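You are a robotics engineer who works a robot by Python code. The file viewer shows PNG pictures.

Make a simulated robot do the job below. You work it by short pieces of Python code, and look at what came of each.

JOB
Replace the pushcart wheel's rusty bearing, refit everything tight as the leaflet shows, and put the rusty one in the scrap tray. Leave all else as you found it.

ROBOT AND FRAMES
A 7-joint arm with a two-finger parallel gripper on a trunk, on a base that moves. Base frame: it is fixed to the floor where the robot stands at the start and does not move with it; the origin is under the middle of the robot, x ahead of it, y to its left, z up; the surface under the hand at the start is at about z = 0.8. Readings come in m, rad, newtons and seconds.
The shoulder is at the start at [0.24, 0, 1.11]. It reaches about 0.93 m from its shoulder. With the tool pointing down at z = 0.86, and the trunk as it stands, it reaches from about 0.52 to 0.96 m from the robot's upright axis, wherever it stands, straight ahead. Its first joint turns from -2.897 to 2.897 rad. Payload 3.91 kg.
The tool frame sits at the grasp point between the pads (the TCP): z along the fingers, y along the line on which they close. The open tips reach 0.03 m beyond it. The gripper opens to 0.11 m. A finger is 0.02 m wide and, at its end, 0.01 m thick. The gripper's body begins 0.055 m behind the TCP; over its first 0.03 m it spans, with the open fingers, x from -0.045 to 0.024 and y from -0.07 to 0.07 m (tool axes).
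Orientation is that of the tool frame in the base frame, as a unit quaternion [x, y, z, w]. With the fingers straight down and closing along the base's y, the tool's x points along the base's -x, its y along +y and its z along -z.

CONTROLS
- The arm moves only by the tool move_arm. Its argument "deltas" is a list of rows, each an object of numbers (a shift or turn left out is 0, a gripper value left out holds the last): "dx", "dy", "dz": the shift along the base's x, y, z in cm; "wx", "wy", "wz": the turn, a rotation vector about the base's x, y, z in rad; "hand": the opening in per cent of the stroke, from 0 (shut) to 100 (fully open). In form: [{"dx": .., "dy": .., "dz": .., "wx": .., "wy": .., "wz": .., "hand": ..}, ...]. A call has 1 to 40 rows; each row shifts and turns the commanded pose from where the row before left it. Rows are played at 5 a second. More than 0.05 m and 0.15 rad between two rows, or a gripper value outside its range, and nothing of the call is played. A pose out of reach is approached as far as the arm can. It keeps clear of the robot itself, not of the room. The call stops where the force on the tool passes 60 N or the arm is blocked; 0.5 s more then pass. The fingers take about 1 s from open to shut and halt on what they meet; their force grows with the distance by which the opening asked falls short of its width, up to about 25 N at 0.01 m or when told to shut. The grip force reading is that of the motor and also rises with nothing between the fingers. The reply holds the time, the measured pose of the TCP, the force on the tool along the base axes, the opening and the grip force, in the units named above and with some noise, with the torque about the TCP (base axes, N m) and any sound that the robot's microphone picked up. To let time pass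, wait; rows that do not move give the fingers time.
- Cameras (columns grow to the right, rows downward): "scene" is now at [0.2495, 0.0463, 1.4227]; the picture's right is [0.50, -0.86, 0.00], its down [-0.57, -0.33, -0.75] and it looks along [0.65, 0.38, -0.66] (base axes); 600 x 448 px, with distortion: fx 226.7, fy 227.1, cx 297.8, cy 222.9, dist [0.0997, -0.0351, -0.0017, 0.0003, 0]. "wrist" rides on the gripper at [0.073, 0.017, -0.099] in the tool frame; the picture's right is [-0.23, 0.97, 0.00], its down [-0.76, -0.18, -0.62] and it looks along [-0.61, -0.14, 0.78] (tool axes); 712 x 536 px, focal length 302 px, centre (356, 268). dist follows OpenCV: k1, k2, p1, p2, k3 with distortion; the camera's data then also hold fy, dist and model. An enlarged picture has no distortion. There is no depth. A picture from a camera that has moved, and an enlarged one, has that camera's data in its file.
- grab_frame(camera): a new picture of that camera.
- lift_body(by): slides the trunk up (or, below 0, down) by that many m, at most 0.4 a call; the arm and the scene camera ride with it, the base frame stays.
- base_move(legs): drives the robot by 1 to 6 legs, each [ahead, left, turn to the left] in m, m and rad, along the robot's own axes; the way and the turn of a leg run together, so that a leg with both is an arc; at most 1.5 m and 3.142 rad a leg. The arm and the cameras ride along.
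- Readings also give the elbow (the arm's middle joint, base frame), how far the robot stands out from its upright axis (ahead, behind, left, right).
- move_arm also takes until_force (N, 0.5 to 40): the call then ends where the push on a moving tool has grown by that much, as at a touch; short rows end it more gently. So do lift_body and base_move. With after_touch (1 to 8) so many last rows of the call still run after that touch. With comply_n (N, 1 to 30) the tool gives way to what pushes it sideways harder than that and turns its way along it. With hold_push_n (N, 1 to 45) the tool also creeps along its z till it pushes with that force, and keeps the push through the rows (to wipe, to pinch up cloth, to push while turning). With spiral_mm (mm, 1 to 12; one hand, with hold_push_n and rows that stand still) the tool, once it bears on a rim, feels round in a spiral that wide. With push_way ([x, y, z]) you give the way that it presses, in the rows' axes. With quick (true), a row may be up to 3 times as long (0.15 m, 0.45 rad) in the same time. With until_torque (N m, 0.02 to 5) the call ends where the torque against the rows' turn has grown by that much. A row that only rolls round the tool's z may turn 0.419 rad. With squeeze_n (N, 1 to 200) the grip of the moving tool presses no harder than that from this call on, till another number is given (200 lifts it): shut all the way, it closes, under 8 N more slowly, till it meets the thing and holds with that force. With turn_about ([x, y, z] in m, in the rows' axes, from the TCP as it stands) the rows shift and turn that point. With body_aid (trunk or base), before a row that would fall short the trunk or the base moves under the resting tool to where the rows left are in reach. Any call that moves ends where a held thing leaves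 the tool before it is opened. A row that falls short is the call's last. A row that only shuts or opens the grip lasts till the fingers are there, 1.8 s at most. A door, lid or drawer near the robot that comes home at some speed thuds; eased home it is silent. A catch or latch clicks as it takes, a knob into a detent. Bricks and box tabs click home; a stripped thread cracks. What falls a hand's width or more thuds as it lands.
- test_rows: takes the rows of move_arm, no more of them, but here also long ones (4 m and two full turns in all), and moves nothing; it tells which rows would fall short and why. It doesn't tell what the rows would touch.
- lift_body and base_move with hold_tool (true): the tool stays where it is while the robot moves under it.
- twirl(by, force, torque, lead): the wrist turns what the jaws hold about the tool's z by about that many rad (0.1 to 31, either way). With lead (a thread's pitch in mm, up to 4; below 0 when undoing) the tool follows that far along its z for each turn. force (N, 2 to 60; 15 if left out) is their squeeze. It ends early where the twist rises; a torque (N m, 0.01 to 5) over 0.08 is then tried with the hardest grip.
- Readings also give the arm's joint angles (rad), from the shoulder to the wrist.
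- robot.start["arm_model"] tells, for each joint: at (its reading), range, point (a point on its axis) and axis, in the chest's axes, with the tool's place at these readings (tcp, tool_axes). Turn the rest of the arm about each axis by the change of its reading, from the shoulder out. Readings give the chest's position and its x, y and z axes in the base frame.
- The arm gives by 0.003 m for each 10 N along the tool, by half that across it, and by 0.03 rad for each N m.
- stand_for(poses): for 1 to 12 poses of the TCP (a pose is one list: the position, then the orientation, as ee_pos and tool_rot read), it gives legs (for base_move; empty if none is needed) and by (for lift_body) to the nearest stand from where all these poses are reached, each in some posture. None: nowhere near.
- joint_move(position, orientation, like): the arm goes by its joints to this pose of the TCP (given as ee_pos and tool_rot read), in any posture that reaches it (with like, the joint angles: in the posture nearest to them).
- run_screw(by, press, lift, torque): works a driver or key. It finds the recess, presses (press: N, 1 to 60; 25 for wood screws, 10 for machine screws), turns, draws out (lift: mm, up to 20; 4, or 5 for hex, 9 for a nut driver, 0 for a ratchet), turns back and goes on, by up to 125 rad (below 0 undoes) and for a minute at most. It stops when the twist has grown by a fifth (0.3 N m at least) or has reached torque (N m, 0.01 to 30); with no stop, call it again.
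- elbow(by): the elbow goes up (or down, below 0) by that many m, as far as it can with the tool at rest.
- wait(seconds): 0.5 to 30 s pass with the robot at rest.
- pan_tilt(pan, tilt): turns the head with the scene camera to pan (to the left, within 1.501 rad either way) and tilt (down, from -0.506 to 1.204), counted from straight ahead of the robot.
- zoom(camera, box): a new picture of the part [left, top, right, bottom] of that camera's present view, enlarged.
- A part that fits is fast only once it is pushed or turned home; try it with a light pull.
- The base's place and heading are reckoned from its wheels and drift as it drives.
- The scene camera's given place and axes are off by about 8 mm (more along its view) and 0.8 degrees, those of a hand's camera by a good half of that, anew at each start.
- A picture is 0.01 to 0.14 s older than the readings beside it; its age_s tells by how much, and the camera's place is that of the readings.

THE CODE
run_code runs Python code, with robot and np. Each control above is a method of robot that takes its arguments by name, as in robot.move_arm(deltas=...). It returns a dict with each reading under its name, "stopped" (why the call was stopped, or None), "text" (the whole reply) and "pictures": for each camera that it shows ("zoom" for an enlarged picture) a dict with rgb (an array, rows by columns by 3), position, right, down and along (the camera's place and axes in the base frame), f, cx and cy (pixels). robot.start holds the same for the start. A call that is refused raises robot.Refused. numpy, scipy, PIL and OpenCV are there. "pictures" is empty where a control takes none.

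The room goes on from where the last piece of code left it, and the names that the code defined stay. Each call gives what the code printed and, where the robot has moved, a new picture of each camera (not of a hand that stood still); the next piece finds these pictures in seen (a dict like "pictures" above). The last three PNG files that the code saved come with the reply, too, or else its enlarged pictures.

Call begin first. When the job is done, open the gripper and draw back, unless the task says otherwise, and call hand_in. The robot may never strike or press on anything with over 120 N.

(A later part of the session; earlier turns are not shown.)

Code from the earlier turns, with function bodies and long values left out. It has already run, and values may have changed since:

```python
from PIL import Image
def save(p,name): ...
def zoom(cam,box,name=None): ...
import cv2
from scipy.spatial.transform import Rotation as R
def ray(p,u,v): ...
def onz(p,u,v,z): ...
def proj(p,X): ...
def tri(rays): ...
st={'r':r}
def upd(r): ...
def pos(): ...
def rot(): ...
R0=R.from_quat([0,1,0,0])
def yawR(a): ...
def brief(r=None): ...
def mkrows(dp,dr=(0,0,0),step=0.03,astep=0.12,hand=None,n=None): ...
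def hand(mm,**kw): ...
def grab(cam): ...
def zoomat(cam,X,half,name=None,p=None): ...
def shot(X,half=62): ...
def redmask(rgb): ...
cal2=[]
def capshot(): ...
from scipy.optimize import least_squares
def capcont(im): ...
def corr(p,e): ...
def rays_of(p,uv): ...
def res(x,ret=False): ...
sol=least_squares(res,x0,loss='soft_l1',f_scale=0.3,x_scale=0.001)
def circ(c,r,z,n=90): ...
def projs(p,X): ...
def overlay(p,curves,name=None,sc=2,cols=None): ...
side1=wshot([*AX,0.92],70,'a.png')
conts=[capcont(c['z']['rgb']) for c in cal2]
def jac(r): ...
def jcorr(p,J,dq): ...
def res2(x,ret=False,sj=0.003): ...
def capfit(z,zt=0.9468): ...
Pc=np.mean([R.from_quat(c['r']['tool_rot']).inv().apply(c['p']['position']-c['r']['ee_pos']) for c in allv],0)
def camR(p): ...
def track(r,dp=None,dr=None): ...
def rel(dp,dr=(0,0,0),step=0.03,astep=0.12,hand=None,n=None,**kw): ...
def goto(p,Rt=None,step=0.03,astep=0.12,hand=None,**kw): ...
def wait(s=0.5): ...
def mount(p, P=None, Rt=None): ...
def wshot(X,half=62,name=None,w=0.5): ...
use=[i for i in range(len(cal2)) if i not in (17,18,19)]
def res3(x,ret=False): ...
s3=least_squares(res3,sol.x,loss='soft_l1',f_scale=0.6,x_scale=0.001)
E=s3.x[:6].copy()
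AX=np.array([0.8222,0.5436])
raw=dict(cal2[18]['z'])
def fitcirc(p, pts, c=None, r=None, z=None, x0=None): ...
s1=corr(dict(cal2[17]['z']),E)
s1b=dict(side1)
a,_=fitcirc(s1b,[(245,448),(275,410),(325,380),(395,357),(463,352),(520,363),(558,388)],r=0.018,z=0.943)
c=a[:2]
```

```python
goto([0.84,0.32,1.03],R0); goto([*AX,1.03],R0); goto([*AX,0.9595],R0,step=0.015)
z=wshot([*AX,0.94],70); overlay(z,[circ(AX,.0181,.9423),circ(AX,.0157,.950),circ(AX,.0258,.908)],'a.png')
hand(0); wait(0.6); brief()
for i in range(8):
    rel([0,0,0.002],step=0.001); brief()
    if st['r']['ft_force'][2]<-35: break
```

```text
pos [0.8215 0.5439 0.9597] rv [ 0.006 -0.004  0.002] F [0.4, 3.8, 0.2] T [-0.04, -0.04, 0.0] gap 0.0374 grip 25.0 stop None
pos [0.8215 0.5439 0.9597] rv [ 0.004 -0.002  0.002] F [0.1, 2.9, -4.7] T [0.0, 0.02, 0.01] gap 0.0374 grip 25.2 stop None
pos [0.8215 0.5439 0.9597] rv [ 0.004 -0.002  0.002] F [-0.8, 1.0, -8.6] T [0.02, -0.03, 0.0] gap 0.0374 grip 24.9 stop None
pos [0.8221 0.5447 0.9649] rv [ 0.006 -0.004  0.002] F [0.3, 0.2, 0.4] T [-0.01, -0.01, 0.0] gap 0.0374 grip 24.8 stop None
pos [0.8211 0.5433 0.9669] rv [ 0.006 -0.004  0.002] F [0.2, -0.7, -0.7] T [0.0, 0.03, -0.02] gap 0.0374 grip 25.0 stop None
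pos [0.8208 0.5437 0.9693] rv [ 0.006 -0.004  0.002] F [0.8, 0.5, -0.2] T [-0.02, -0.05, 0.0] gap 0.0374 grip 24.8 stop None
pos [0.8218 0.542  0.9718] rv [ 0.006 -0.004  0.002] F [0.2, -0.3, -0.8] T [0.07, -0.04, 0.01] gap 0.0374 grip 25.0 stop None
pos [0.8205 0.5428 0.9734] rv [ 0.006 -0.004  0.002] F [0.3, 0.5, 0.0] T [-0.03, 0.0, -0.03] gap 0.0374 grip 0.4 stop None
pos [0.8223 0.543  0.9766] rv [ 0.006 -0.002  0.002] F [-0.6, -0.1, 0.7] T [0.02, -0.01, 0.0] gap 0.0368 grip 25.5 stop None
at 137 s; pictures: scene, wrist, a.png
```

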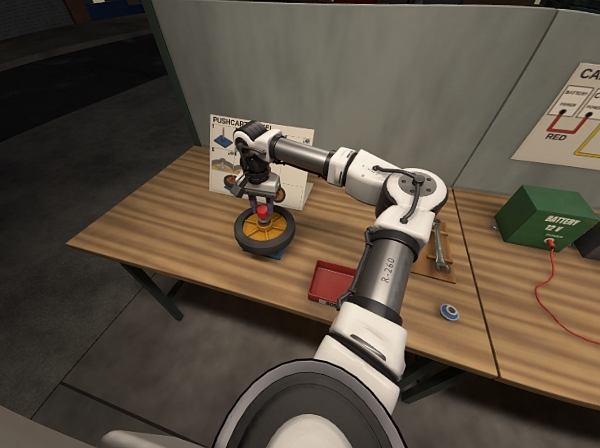

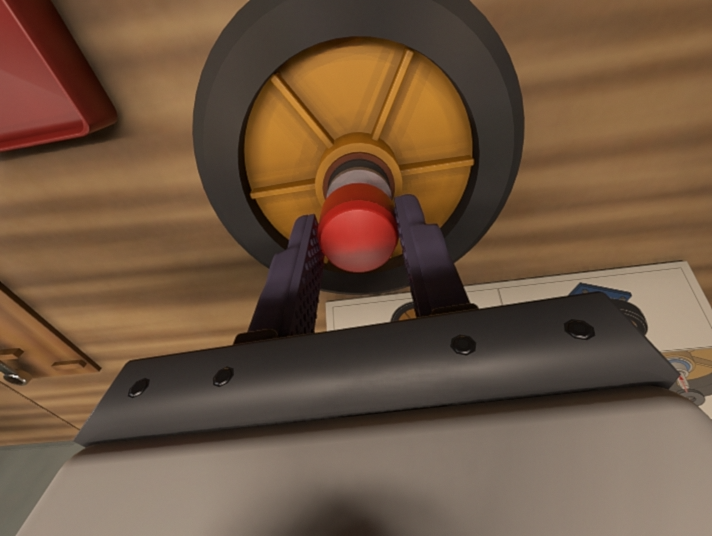

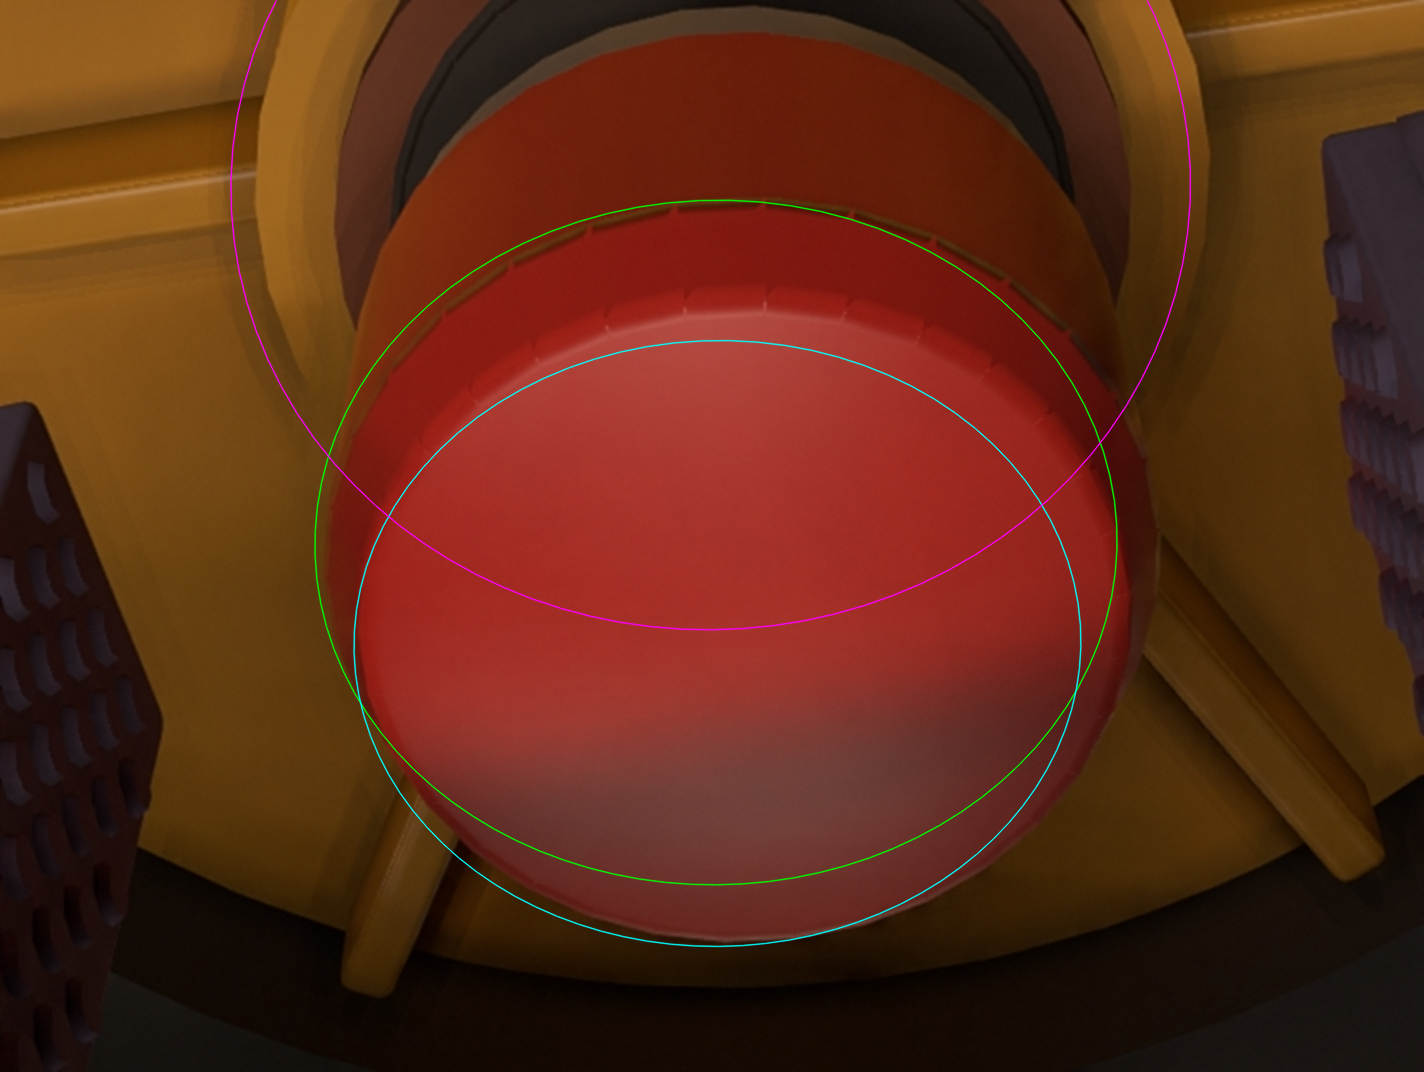

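```python
rel([0,0,0.055],step=0.01); brief()
CAP=np.array([0.86,0.20])
goto([*CAP,1.03],R0); goto([*CAP,0.85],R0)
r=rel([0,0,-0.025],step=0.001,until_force=4); brief()
capz=st['p'][2]; capP=st['p'].copy()
hand(55); wait(0.5)
rel([0,0,0.05],step=0.015); z=wshot([*CAP,0.81],62,'a.png')
goto([*CAP,1.02],R0); goto([*AX,1.02],R0); goto([*AX,0.985],R0)
n1=wshot([*AX,0.93],60,'b.png')
```

```text
pos [0.821  0.542  1.0304] rv [ 0.006 -0.002  0.002] F [0.9, -0.4, -0.3] T [0.01, -0.03, 0.02] gap 0.0368 grip 24.9 stop None
STOP stopped in row 20: the force on the tool changed by as much as was asked; the commanded pose now lies on the row's line, as far along as the tool got
pos [0.8597 0.2009 0.8337] rv [-0.002 -0.004  0.002] F [-0.4, 0.2, 1.1] T [0.0, 0.04, -0.03] gap 0.0368 grip 25.0 stop stopped in row 20: the force on the tool changed by as much as was asked; the commanded pose now lies on the row's line, as far along as the tool got
at 156 s; pictures: scene, wrist, a.png, b.png
```

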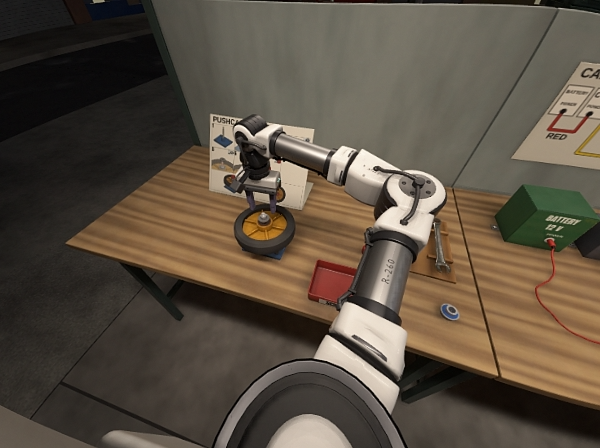

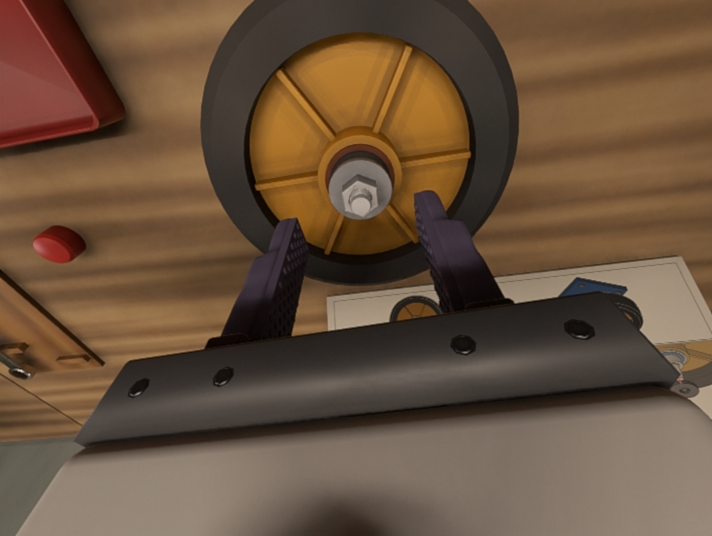

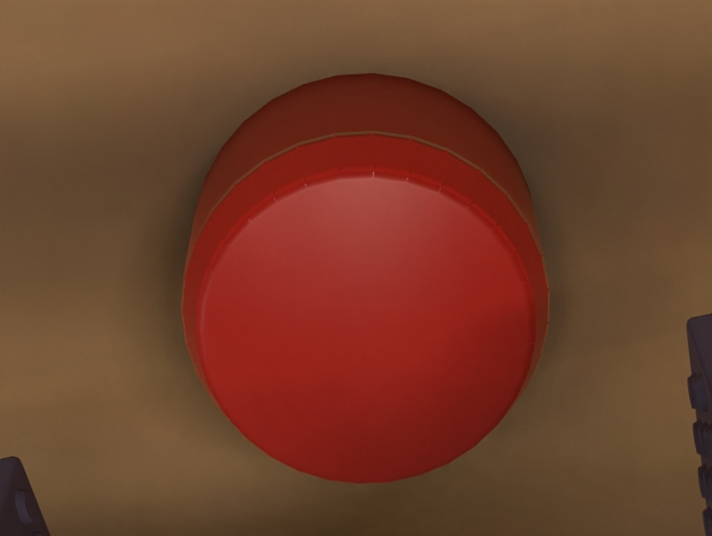

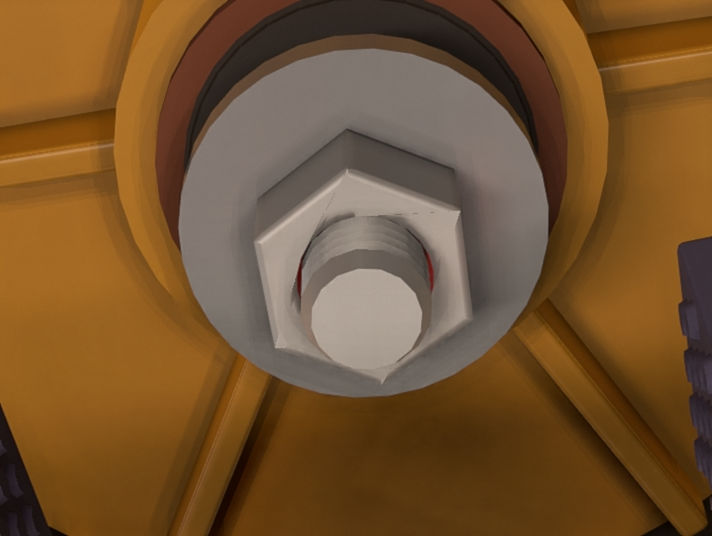

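```python
def onzs(p,pts,z):
    o,d=rays_of(p,pts);return o+d*((z-o[2])/d[:,2])[:,None]
def hexfit(P):
    c=P[:,:2].mean(0);v=P[:,0]-c[0]+1j*(P[:,1]-c[1])
    return c,np.abs(v).mean(),np.degrees(np.angle((v**6).sum())/6)
top=[(347,170),(460,210),(472,320),(383,383),(276,348),(255,243)]
print('washer',fitcirc(n1,[(180,220),(215,110),(290,59),(365,48),(450,68),(520,130),(548,225),(520,320),(450,378),(370,396),(280,378),(205,310)],z=0.9255))
for zz in (0.934,0.936,0.938): print(zz,hexfit(onzs(n1,top,zz)))
print('bottom',onzs(n1,[(348,128),(455,169),(258,200)],0.9255)); print('top',onzs(n1,top,0.936))
for zz in (0.944,0.946,0.948): print(fitcirc(n1,[(311,315),(330,280),(367,268),(405,282),(422,318),(405,354),(367,368),(328,352)],z=zz))
goto([*AX,1.03],R0); goto([0.90,0.02,1.0],R0); goto([0.90,0.02,0.93],R0)
sp1=wshot([0.92,0.01,0.82],150,'a.png')
```

```text
washer (array([0.8207, 0.5446, 0.0178, 0.9255]), 0.2240817668179181)
0.934 (array([0.8216, 0.5445]), np.float64(0.01086472418205589), np.float64(-3.513139379609486))
0.936 (array([0.8206, 0.5447]), np.float64(0.01072206542708728), np.float64(-3.5131393796095725))
0.938 (array([0.8197, 0.5449]), np.float64(0.01057940667211868), np.float64(-3.513139379609572))
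bottom [[0.8102 0.5454 0.9255]
 [0.8163 0.5544 0.9255]
 [0.8152 0.5356 0.9255]]
top [[0.8099 0.5454 0.936 ]
 [0.8158 0.5544 0.936 ]
 [0.8266 0.5535 0.936 ]
 [0.8313 0.5441 0.936 ]
 [0.8254 0.5351 0.936 ]
 [0.8148 0.5358 0.936 ]]
(array([0.8203, 0.5448, 0.0048, 0.944 ]), 0.05872120629130266)
(array([0.8193, 0.545 , 0.0048, 0.946 ]), 0.05789599311011174)
(array([0.8184, 0.5452, 0.0047, 0.948 ]), 0.05707077992895782)
at 162 s; pictures: scene, wrist, a.png
```

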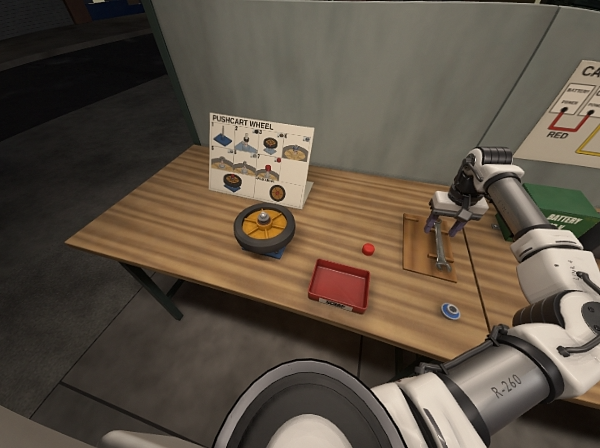

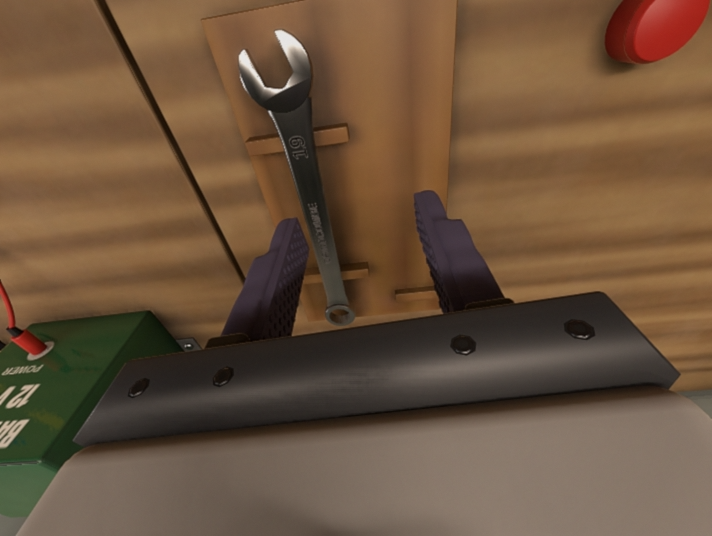

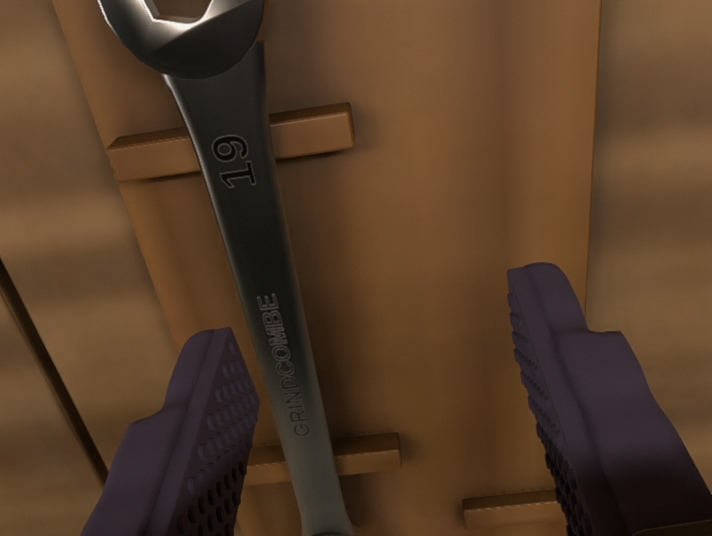

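```python
spo1=wshot(onz(sp1,180,10,0.825)+[-0.005,0,0],75,'a.png')
spr0=wshot([1.04,0.005,0.825],45)
goto([0.98,0.01,0.90],R0); brief()
spr1=wshot([1.04,0.005,0.825],50,'b.png')
goto([1.0,0.04,0.90],yawR(1.0)); brief()
spr2=wshot([1.04,0.005,0.825],60,'c.png')
```

```text
pos [0.904  0.0188 0.9278] rv [-0.002  0.004  0.004] F [-0.3, -0.1, -0.5] T [-0.04, 0.03, 0.01] gap 0.055 grip 0.1 stop None
pos [0.9052 0.0185 0.9283] rv [-0.002  0.004  0.004] F [0.0, 0.5, -0.6] T [-0.02, 0.01, 0.03] gap 0.055 grip 0.1 stop None
at 165 s; pictures: scene, wrist, a.png, b.png, c.png
```

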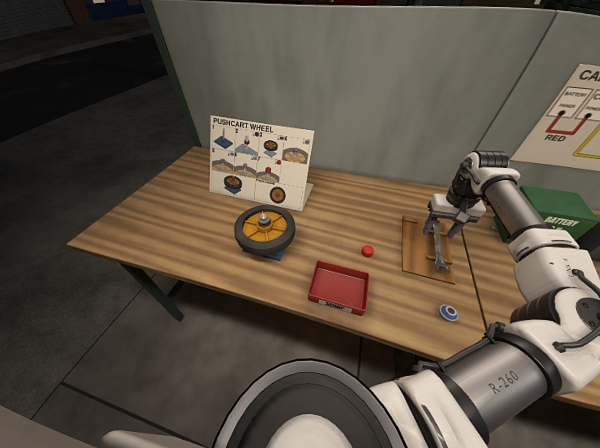

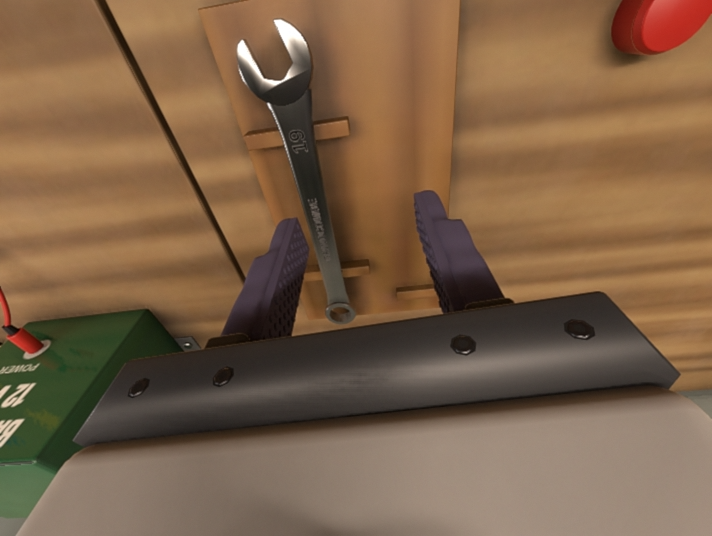

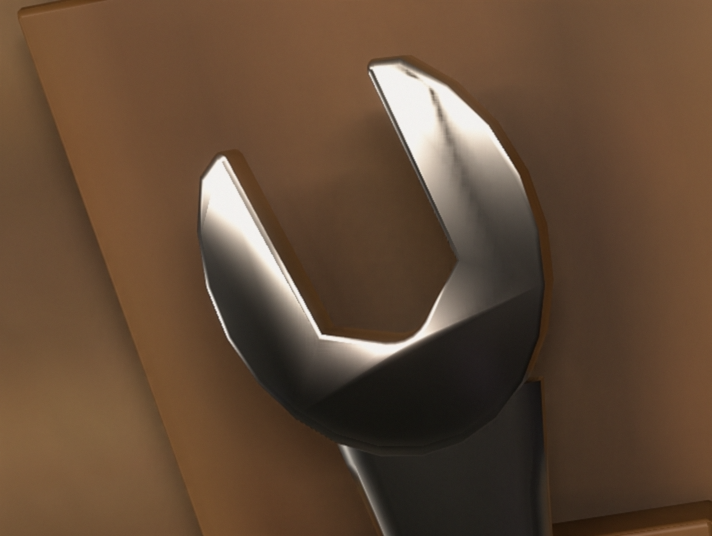

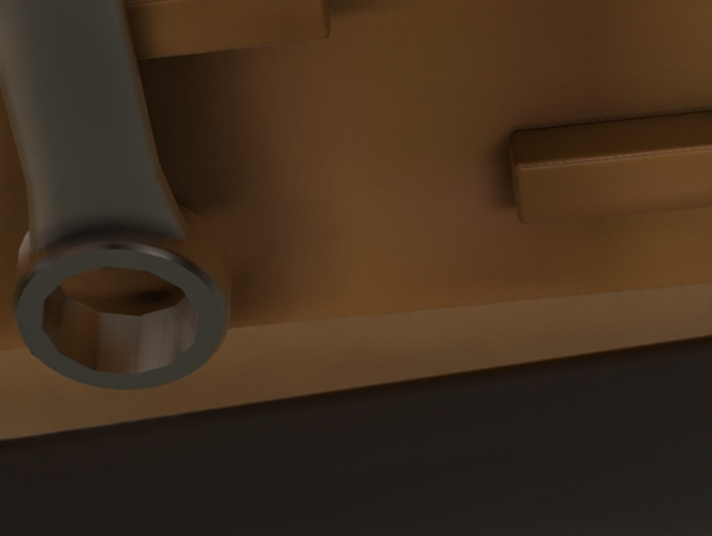

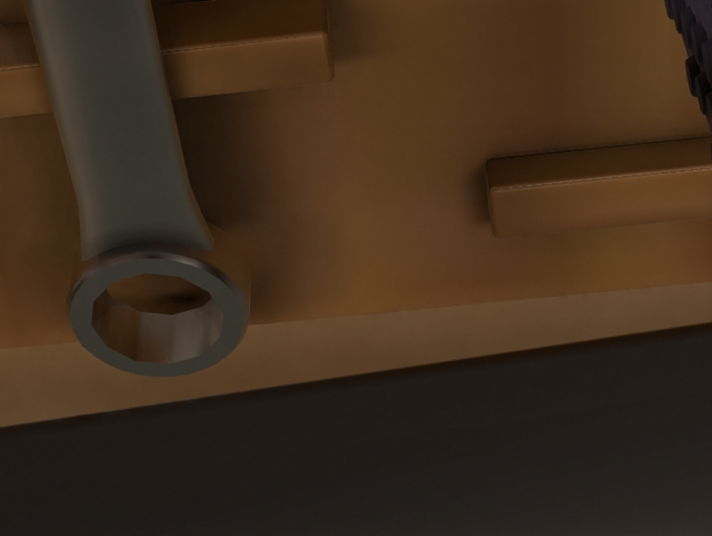

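```python
print(st['r']['text'])
print(robot.test_rows(deltas=[dict(dx=3)])['text'])
print(robot.test_rows(deltas=[dict(dz=-3)])['text'])
print(robot.test_rows(deltas=[dict(dx=-1)])['text'])
print(robot.test_rows(deltas=[dict(dz=-3),dict(dz=-3),dict(dz=-3)])['text'])
```

```text
time_s: 165.0
ee_pos: [0.9052, 0.0185, 0.9283]
tool_rot: [-0.002, 1.0, -0.001, -0.002]
ft_force: [0.3, 0.7, 0.6]
mean force: [-0.05, 0.14, 0.43]
ft_torque: [-0.03, 0.01, 0.0]
finger_gap: 0.055
grasp_force: 0.0
joint angles: [1.068, 1.564, -1.517, 1.201, -1.597, 1.621, -3.016]
elbow: [0.543, 0.01, 1.117]
trunk travel left (down, up): [-0.632, 0.051]
robot x, y, heading: [0.1013, 0.3067, 0.0]
stands out: [0.85, 0.34, 0.34, 0.365]
chest position: [0.2408, 0.3086, 1.1176]
chest axes: [[1.0, -0.0053, 0.0], [0.0053, 1.0, 0.0], [0.0, 0.0, 1.0]]
head pan, tilt: [0.251, 0.799]
would fall short: row 1 (row 1: joint 7 at its end (1 is at the shoulder); short by 0.022 m and 0.017 rad; another posture of the arm reaches the last pose; with body_aid the robot looks for a place from which the rows are in reach)
every row is in reach
every row is in reach
every row is in reach
at 165 s; pictures: scene, wrist
```

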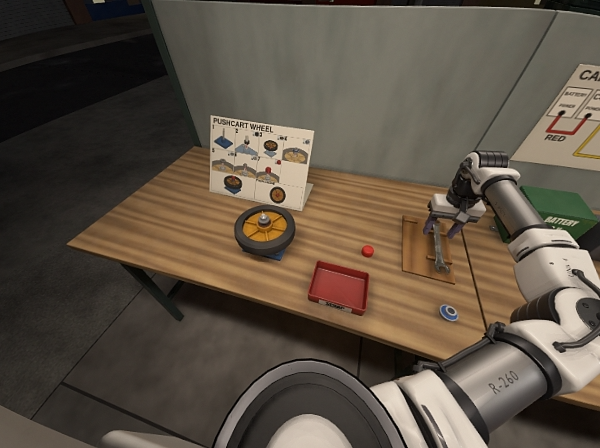

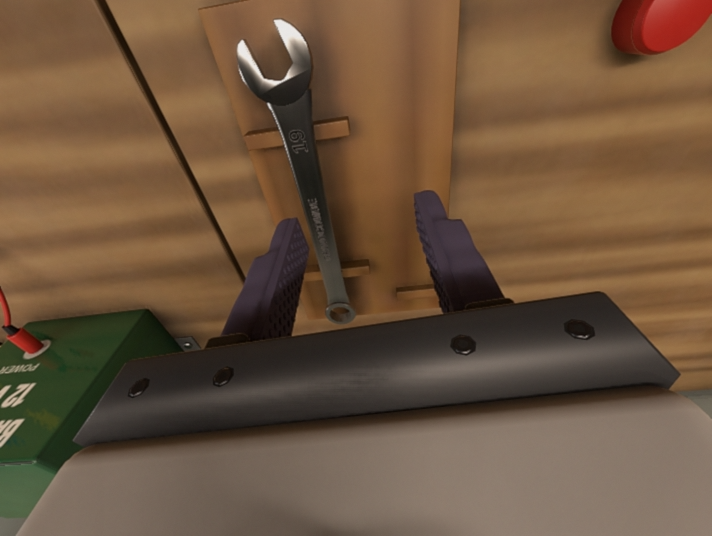

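```python
def safe_goto(p,Rt,**kw):
    dp=np.array(p,float)-st['p']; dr=(Rt*st['R'].inv()).as_rotvec()
    t=robot.test_rows(deltas=mkrows(dp,dr,0.05,0.15))['text']
    if 'every row' not in t: print('REACH',t); raise RuntimeError('reach')
    return goto(p,Rt,**kw)
safe_goto([0.90,0.04,0.97],yawR(-0.3)); safe_goto([0.92,0.03,0.97],yawR(-1.57))
safe_goto([0.96,0.01,0.93],yawR(-1.57)); brief()
v1=wshot([1.035,0.005,0.825],60,'a.png'); v1w=mount(grab('wrist'))
safe_goto([0.97,0.01,0.93],yawR(-2.4)); safe_goto([0.985,0.005,0.90],yawR(-3.14)); brief()
v2=wshot([1.035,0.005,0.825],60,'b.png'); v2w=mount(grab('wrist'))
```

```text
pos [0.9609 0.0108 0.9306] rv [-0.0044  0.0044 -1.5764] F [-0.2, -0.6, 0.0] T [0.0, -0.03, 0.0] gap 0.055 grip 0.0 stop None
pos [0.9842 0.0052 0.9003] rv [-0.0031  0.0031  3.1396] F [-0.7, 1.0, -0.3] T [-0.02, 0.01, -0.01] gap 0.055 grip 0.1 stop None
at 174 s; pictures: scene, wrist, a.png, b.png
```

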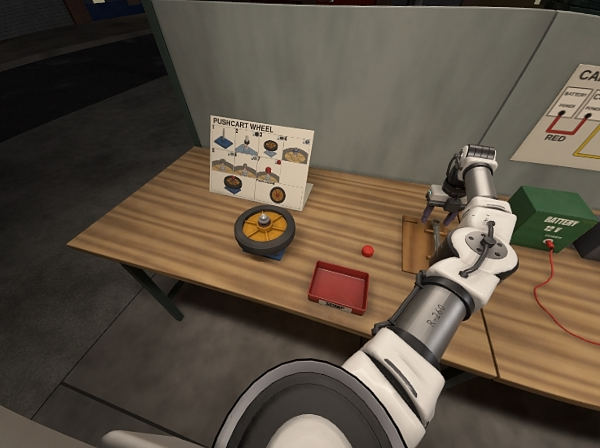

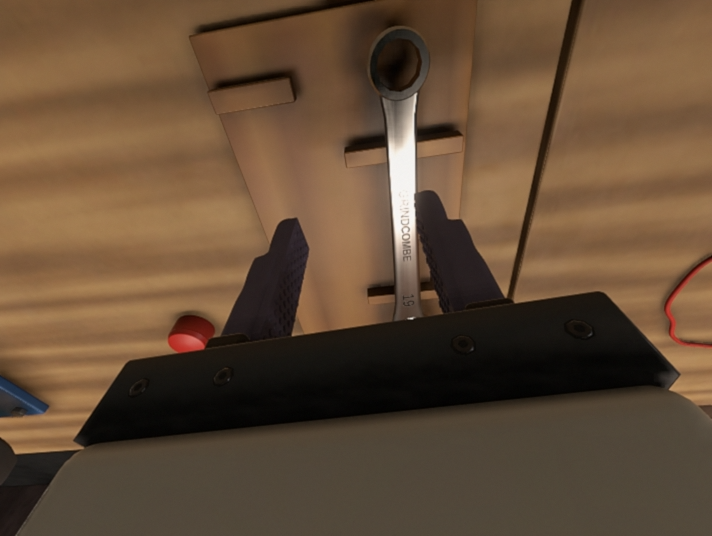

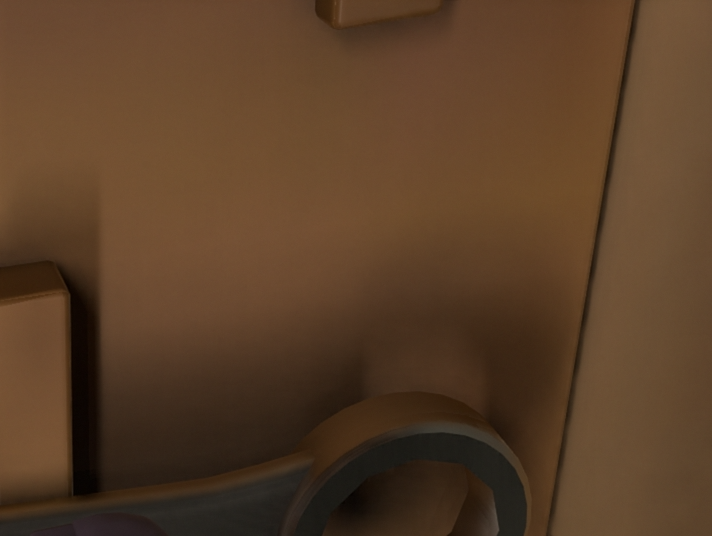

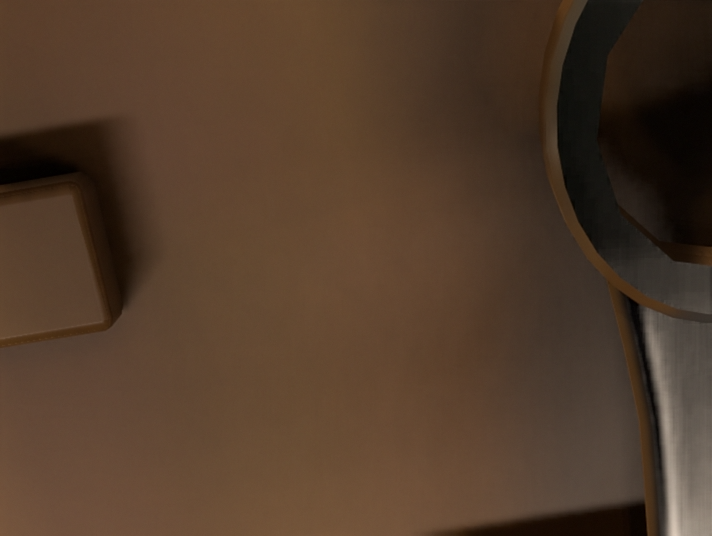

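```python
def wbox(box,name=None):
    z=zoom('wrist',box,name);q=mount(z);q['P']=st['p'].copy();q['R']=st['R'];q['raw']=corr(z,E);return q
v3=wbox([338,15,462,108])
Image.fromarray((255*(v3['rgb']/255.)**0.55).astype(np.uint8)).resize((1424,1072),Image.BICUBIC).save('a.png')
v4=wbox([310,110,510,260],'b.png')
print(tri([ray(v2w,399,64),ray(spr1,121,318),ray(v1,410,530)]))
print(spr1['P'],spr2['P'],spo1['P'])
```

```text
(array([ 1.0404, -0.0277,  0.8266]), [np.float64(0.00040197311752768514), np.float64(0.0005208816156435475), np.float64(0.0005433625413247947)])
[0.904  0.0188 0.9278] [0.9052 0.0185 0.9283] [0.9002 0.0202 0.9296]
at 174 s; pictures: a.png, b.png
```

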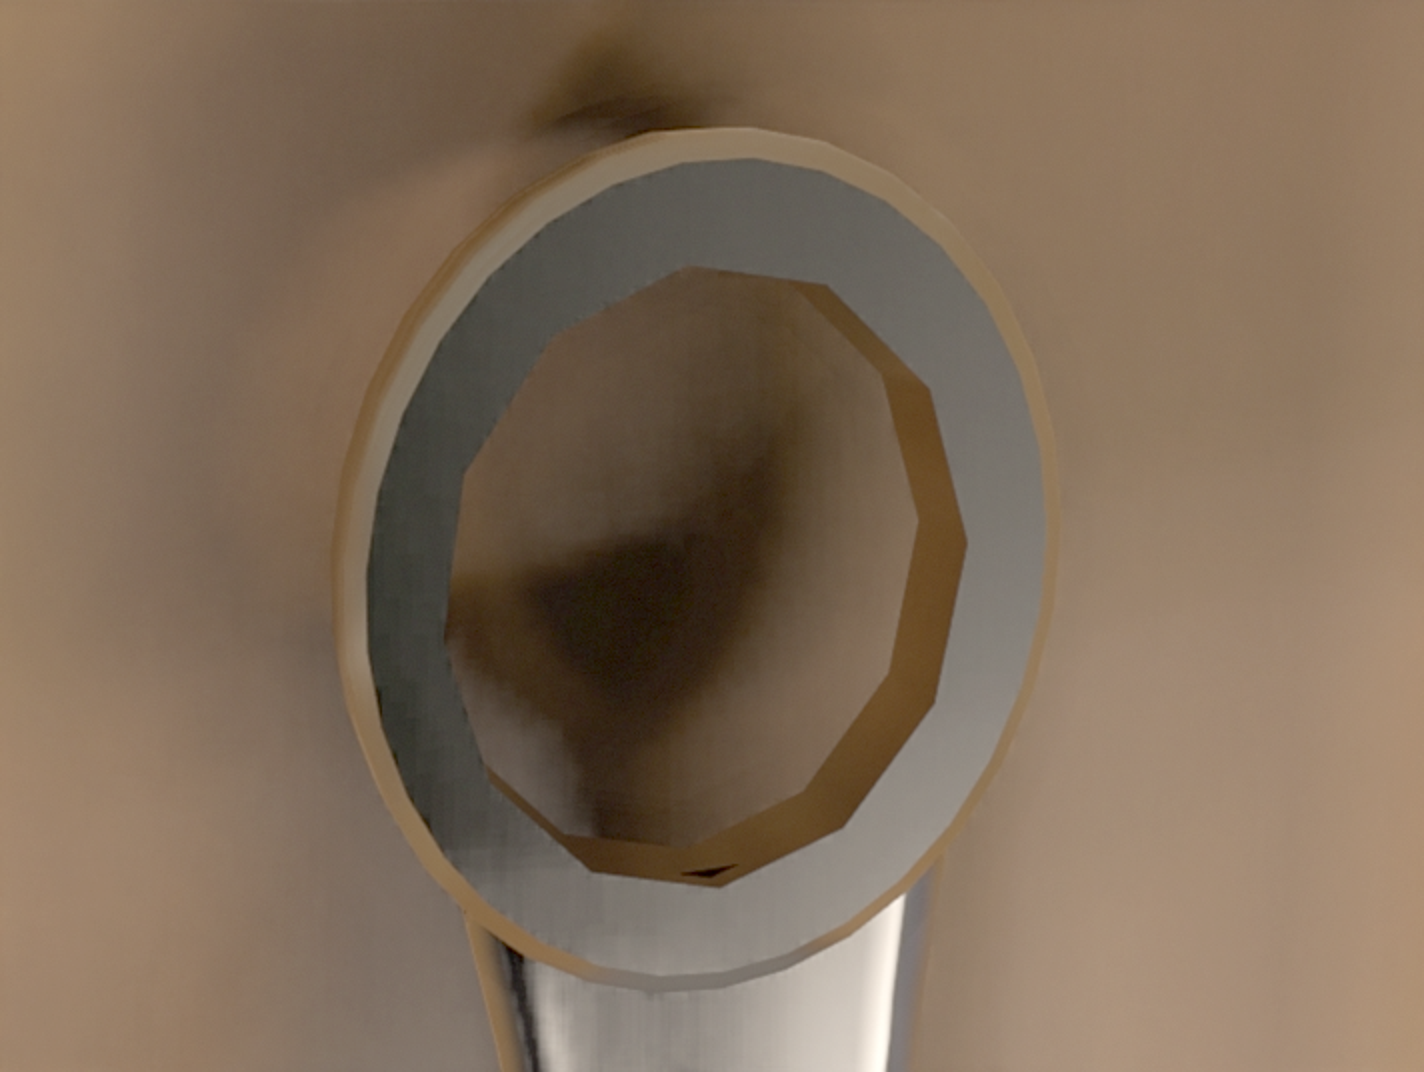

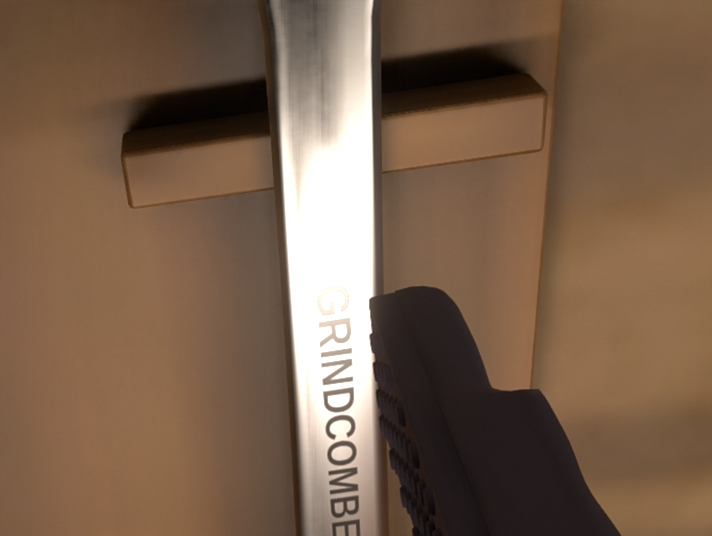

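```python
V=np.array([(688,266),(826,285),(931,388),(967,545),(936,702),(843,828),(721,887),(592,871),(489,783),(444,638),(464,474),(552,337)])/2
P=onzs(v3,V,0.8266);c=P[:,:2].mean(0);v=P[:,0]-c[0]+1j*(P[:,1]-c[1])
print(c,np.abs(v)*1000,np.degrees(np.angle(v)),np.degrees(np.angle((v**12).sum())/12))
ringc=c
for zz in (0.814,0.816,0.818): print('bottom',zz,(onzs(v3,np.array([(882,374),(918,520),(889,672),(805,790),(690,847)])/2,zz)-P[2:7])[:,:2].mean(0)*1000)
def ortho(p,x0,x1,y0,y1,z,res=0.00025,gam=0.7,grid=0.01):
    # picture: x to the right, y up
    xs=np.arange(x0,x1,res);ys=np.arange(y1,y0,-res)
    X,Y=np.meshgrid(xs,ys);uv=projs(p,np.c_[X.ravel(),Y.ravel(),np.full(X.size,z)])-0.5
    im=cv2.remap(p['rgb'],uv[:,0].reshape(X.shape).astype(np.float32),uv[:,1].reshape(X.shape).astype(np.float32),cv2.INTER_CUBIC)
    im=(255*(im/255.)**gam).astype(np.uint8)
    if grid:
        for gx in np.arange(np.ceil(x0/grid)*grid,x1,grid):
            u=int(round((gx-x0)/res));cv2.line(im,(u,0),(u,8),(0,255,0),1);cv2.putText(im,'%d'%round(gx*1000),(u-12,20),0,0.33,(0,255,0),1)
        for gy in np.arange(np.ceil(y0/grid)*grid,y1,grid):
            u=int(round((y1-gy)/res));cv2.line(im,(0,u),(8,u),(0,255,0),1);cv2.putText(im,'%d'%round(gy*1000),(10,u+4),0,0.33,(0,255,0),1)
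    return im
safe_goto([0.91,-0.015,0.90],yawR(-3.14)); wait(); v5w=mount(grab('wrist'))
Image.fromarray(np.vstack([ortho(p,0.79,1.07,-0.06,0.03,0.823,0.0002) for p in (v2w,v5w,sp1)])).save('a.png')
```

```text
[ 1.0391 -0.0274] [10.9852 11.0088 11.0692 10.9603 11.0121 10.9952 10.9932 10.9944 11.1056
 10.9781 11.033  11.0211] [  -4.2772  -33.9498  -64.0705  -94.2778 -123.7428 -154.2607  176.333
  146.0154  115.9027   85.9867   55.8629   26.179 ] -4.024489673109368
bottom 0.814 [-0.1107  0.0237]
bottom 0.816 [0.1401 0.2817]
bottom 0.818 [0.3909 0.5398]
at 176 s; pictures: scene, wrist, a.png
```

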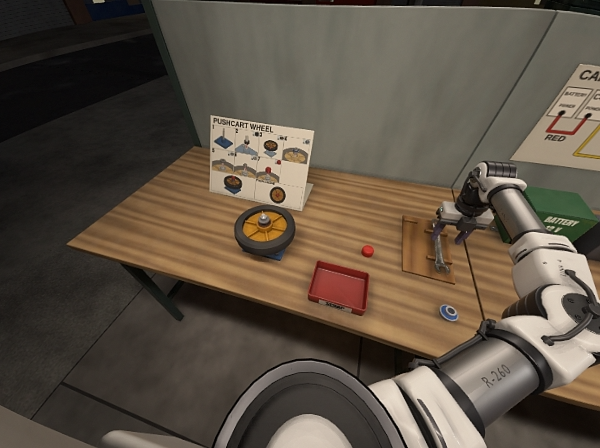

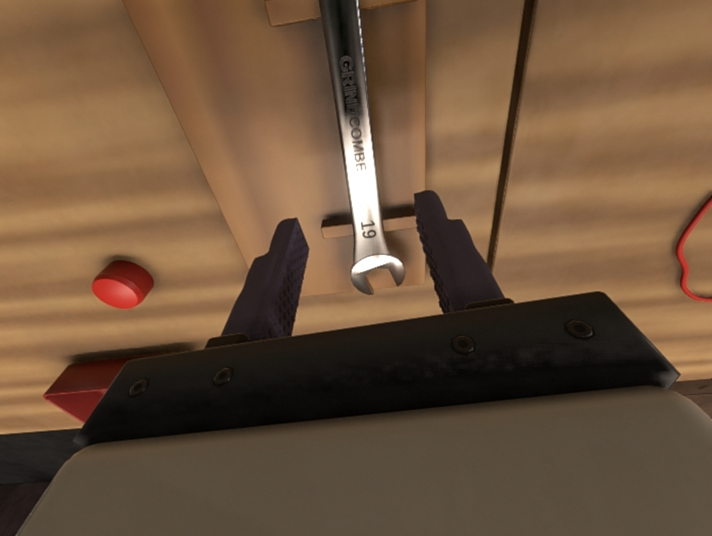

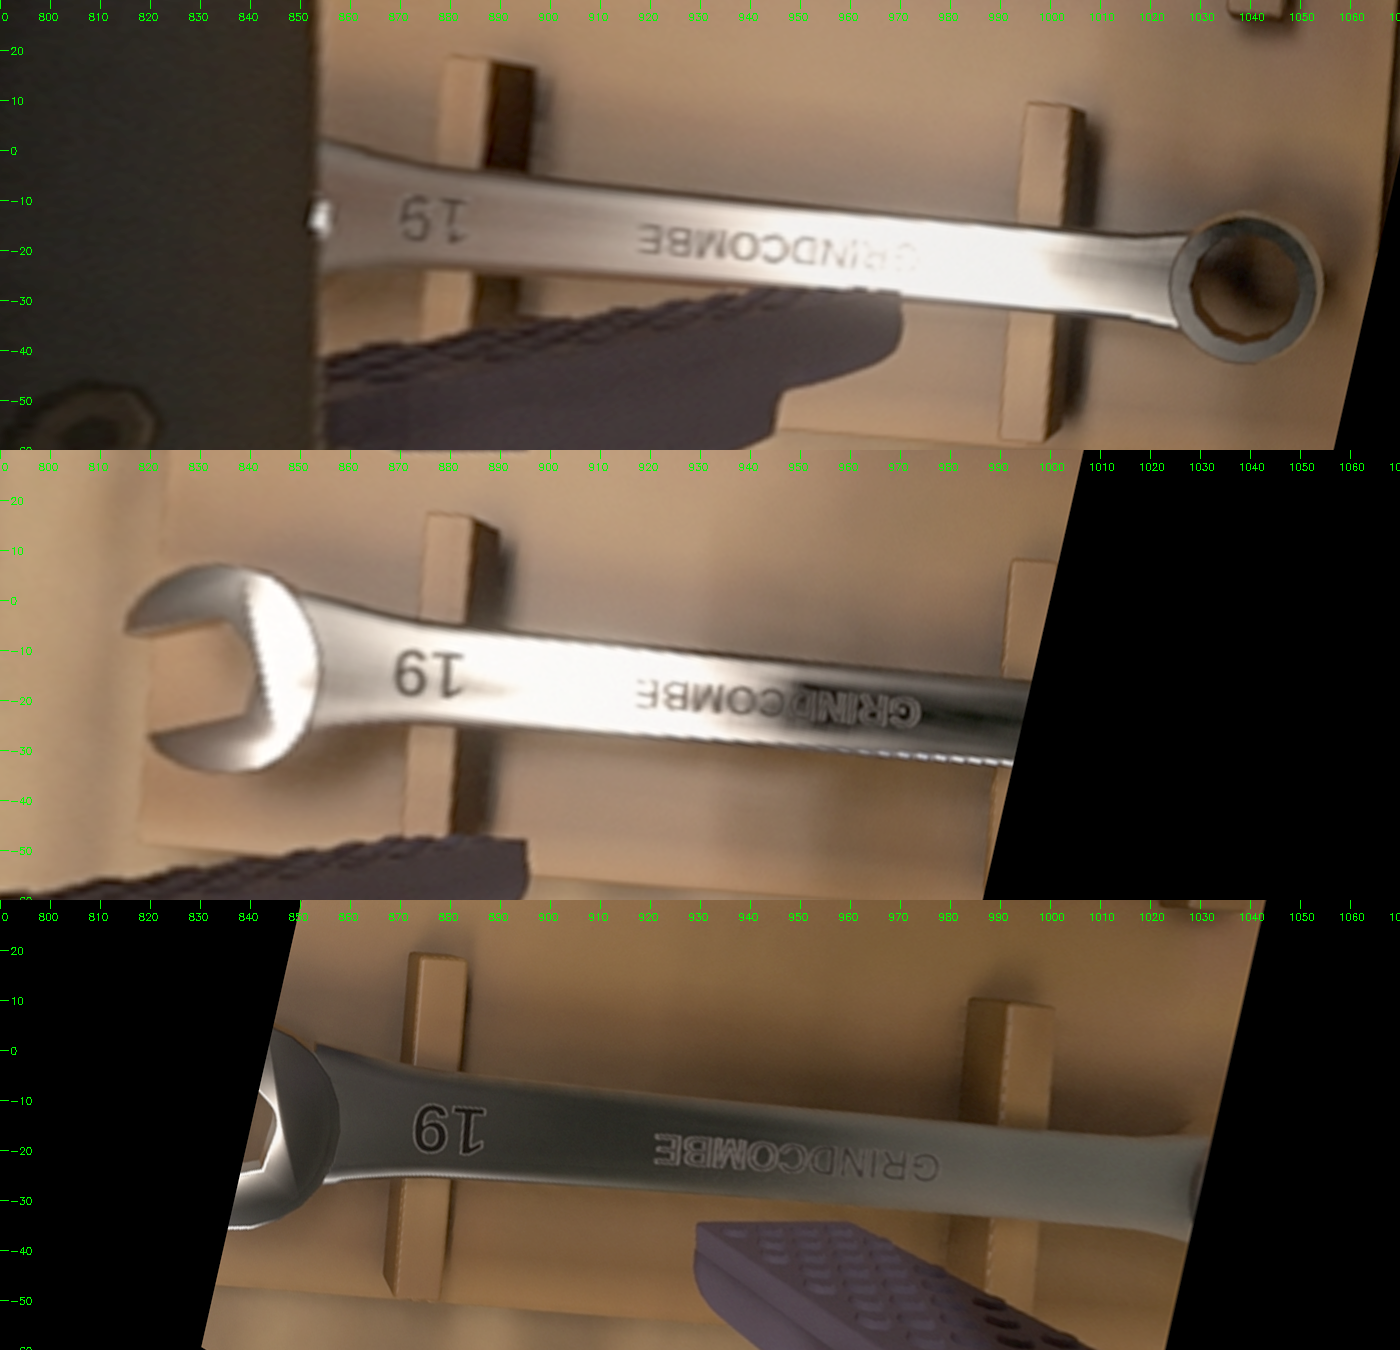

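```python
spYaw=np.radians(-185.0)
hand(40)
safe_goto([0.905,-0.016,0.87],yawR(spYaw)); r=rel([0,0,-0.0285],step=0.003,until_force=5); brief()
g0=wshot(st['p']+[0.02,0,-0.018],150,'a.png'); g0w=mount(grab('wrist'))
Image.fromarray(ortho(g0w,0.79,1.0,-0.06,0.03,0.8235,0.0002)).save('b.png')
print(st['p'],st['r']['joint angles'])
```

```text
pos [ 0.9052 -0.0165  0.8415] rv [-0.      0.0031  3.0596] F [0.1, 0.2, -1.1] T [-0.01, 0.0, -0.04] gap 0.0402 grip 0.1 stop None
[ 0.905  -0.0161  0.8416] [1.056, 1.473, -1.62, 1.073, -1.635, 1.482, 0.099]
at 180 s; pictures: scene, wrist, a.png, b.png
```

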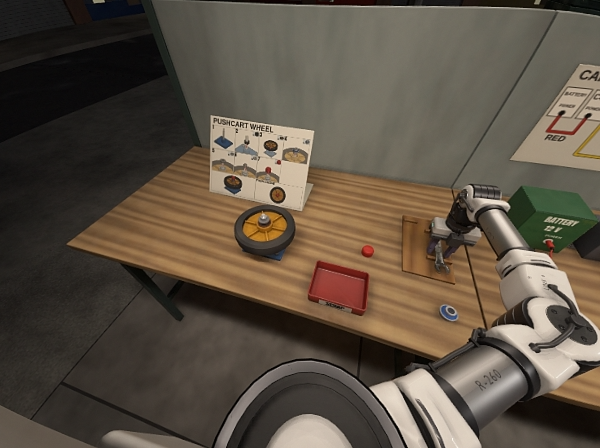

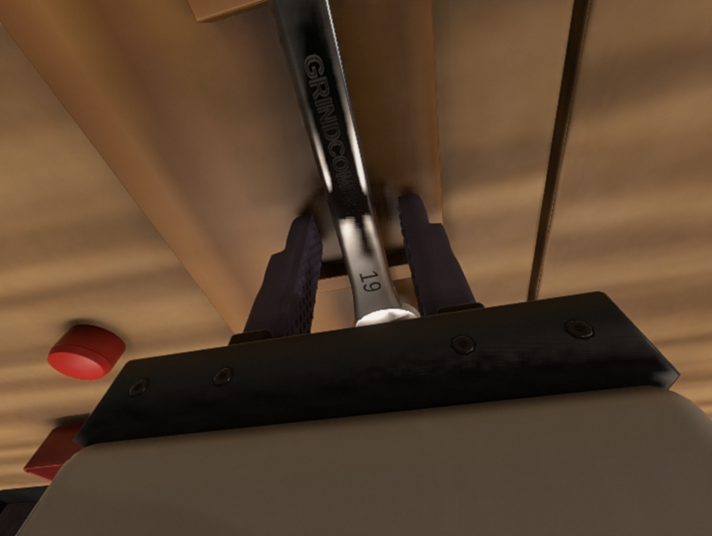

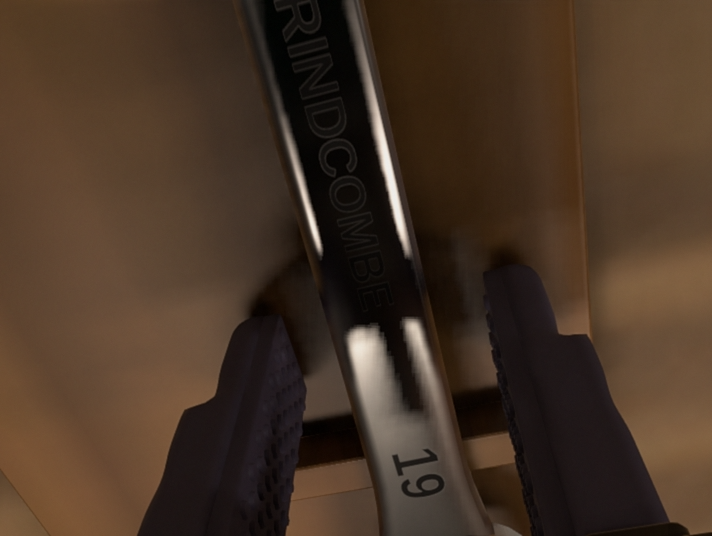

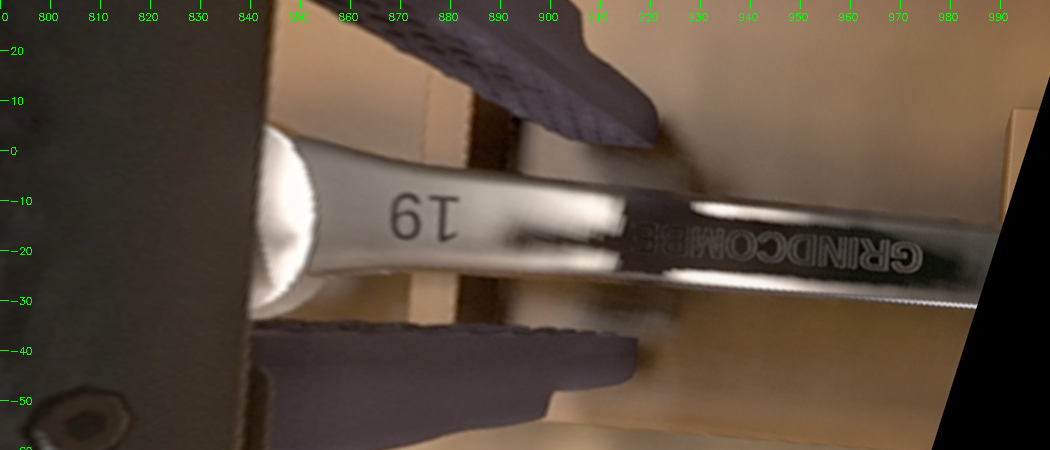

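```python
rel([0,0.0005,0]); hand(0); wait(0.8); brief()
spP=st['p'].copy(); spR=st['R']
def toolview(p):
    # same picture, camera in the tool frame (x as tool x, z up)
    return mount(p,np.zeros(3),yawR(np.pi))
g1=toolview(grab('wrist'))
F0=np.array(wait(1)['ft_force']);T0=np.array(st['r']['ft_torque'])
rel([0,0,0.03],step=0.005); r=wait(1); brief(); print(r['mean force'] if 'mean force' in r else r.keys())
g2=toolview(grab('wrist'))
Image.fromarray(np.vstack([ortho(p,-0.07,0.10,-0.025,0.025,-0.018,0.000125) for p in (toolview(g0w),g1,g2)])).save('a.png')
```

```text
pos [ 0.9045 -0.0149  0.8403] rv [-0.      0.0031  3.0596] F [1.4, -0.8, 0.3] T [-0.04, -0.05, -0.01] gap 0.0196 grip 25.2 stop None
pos [ 0.9041 -0.0151  0.8705] rv [-0.      0.0031  3.0596] F [-0.8, 0.9, -1.8] T [-0.06, 0.07, 0.01] gap 0.0196 grip 24.9 stop None
[-0.12, 0.02, -1.84]
at 186 s; pictures: scene, wrist, a.png
```

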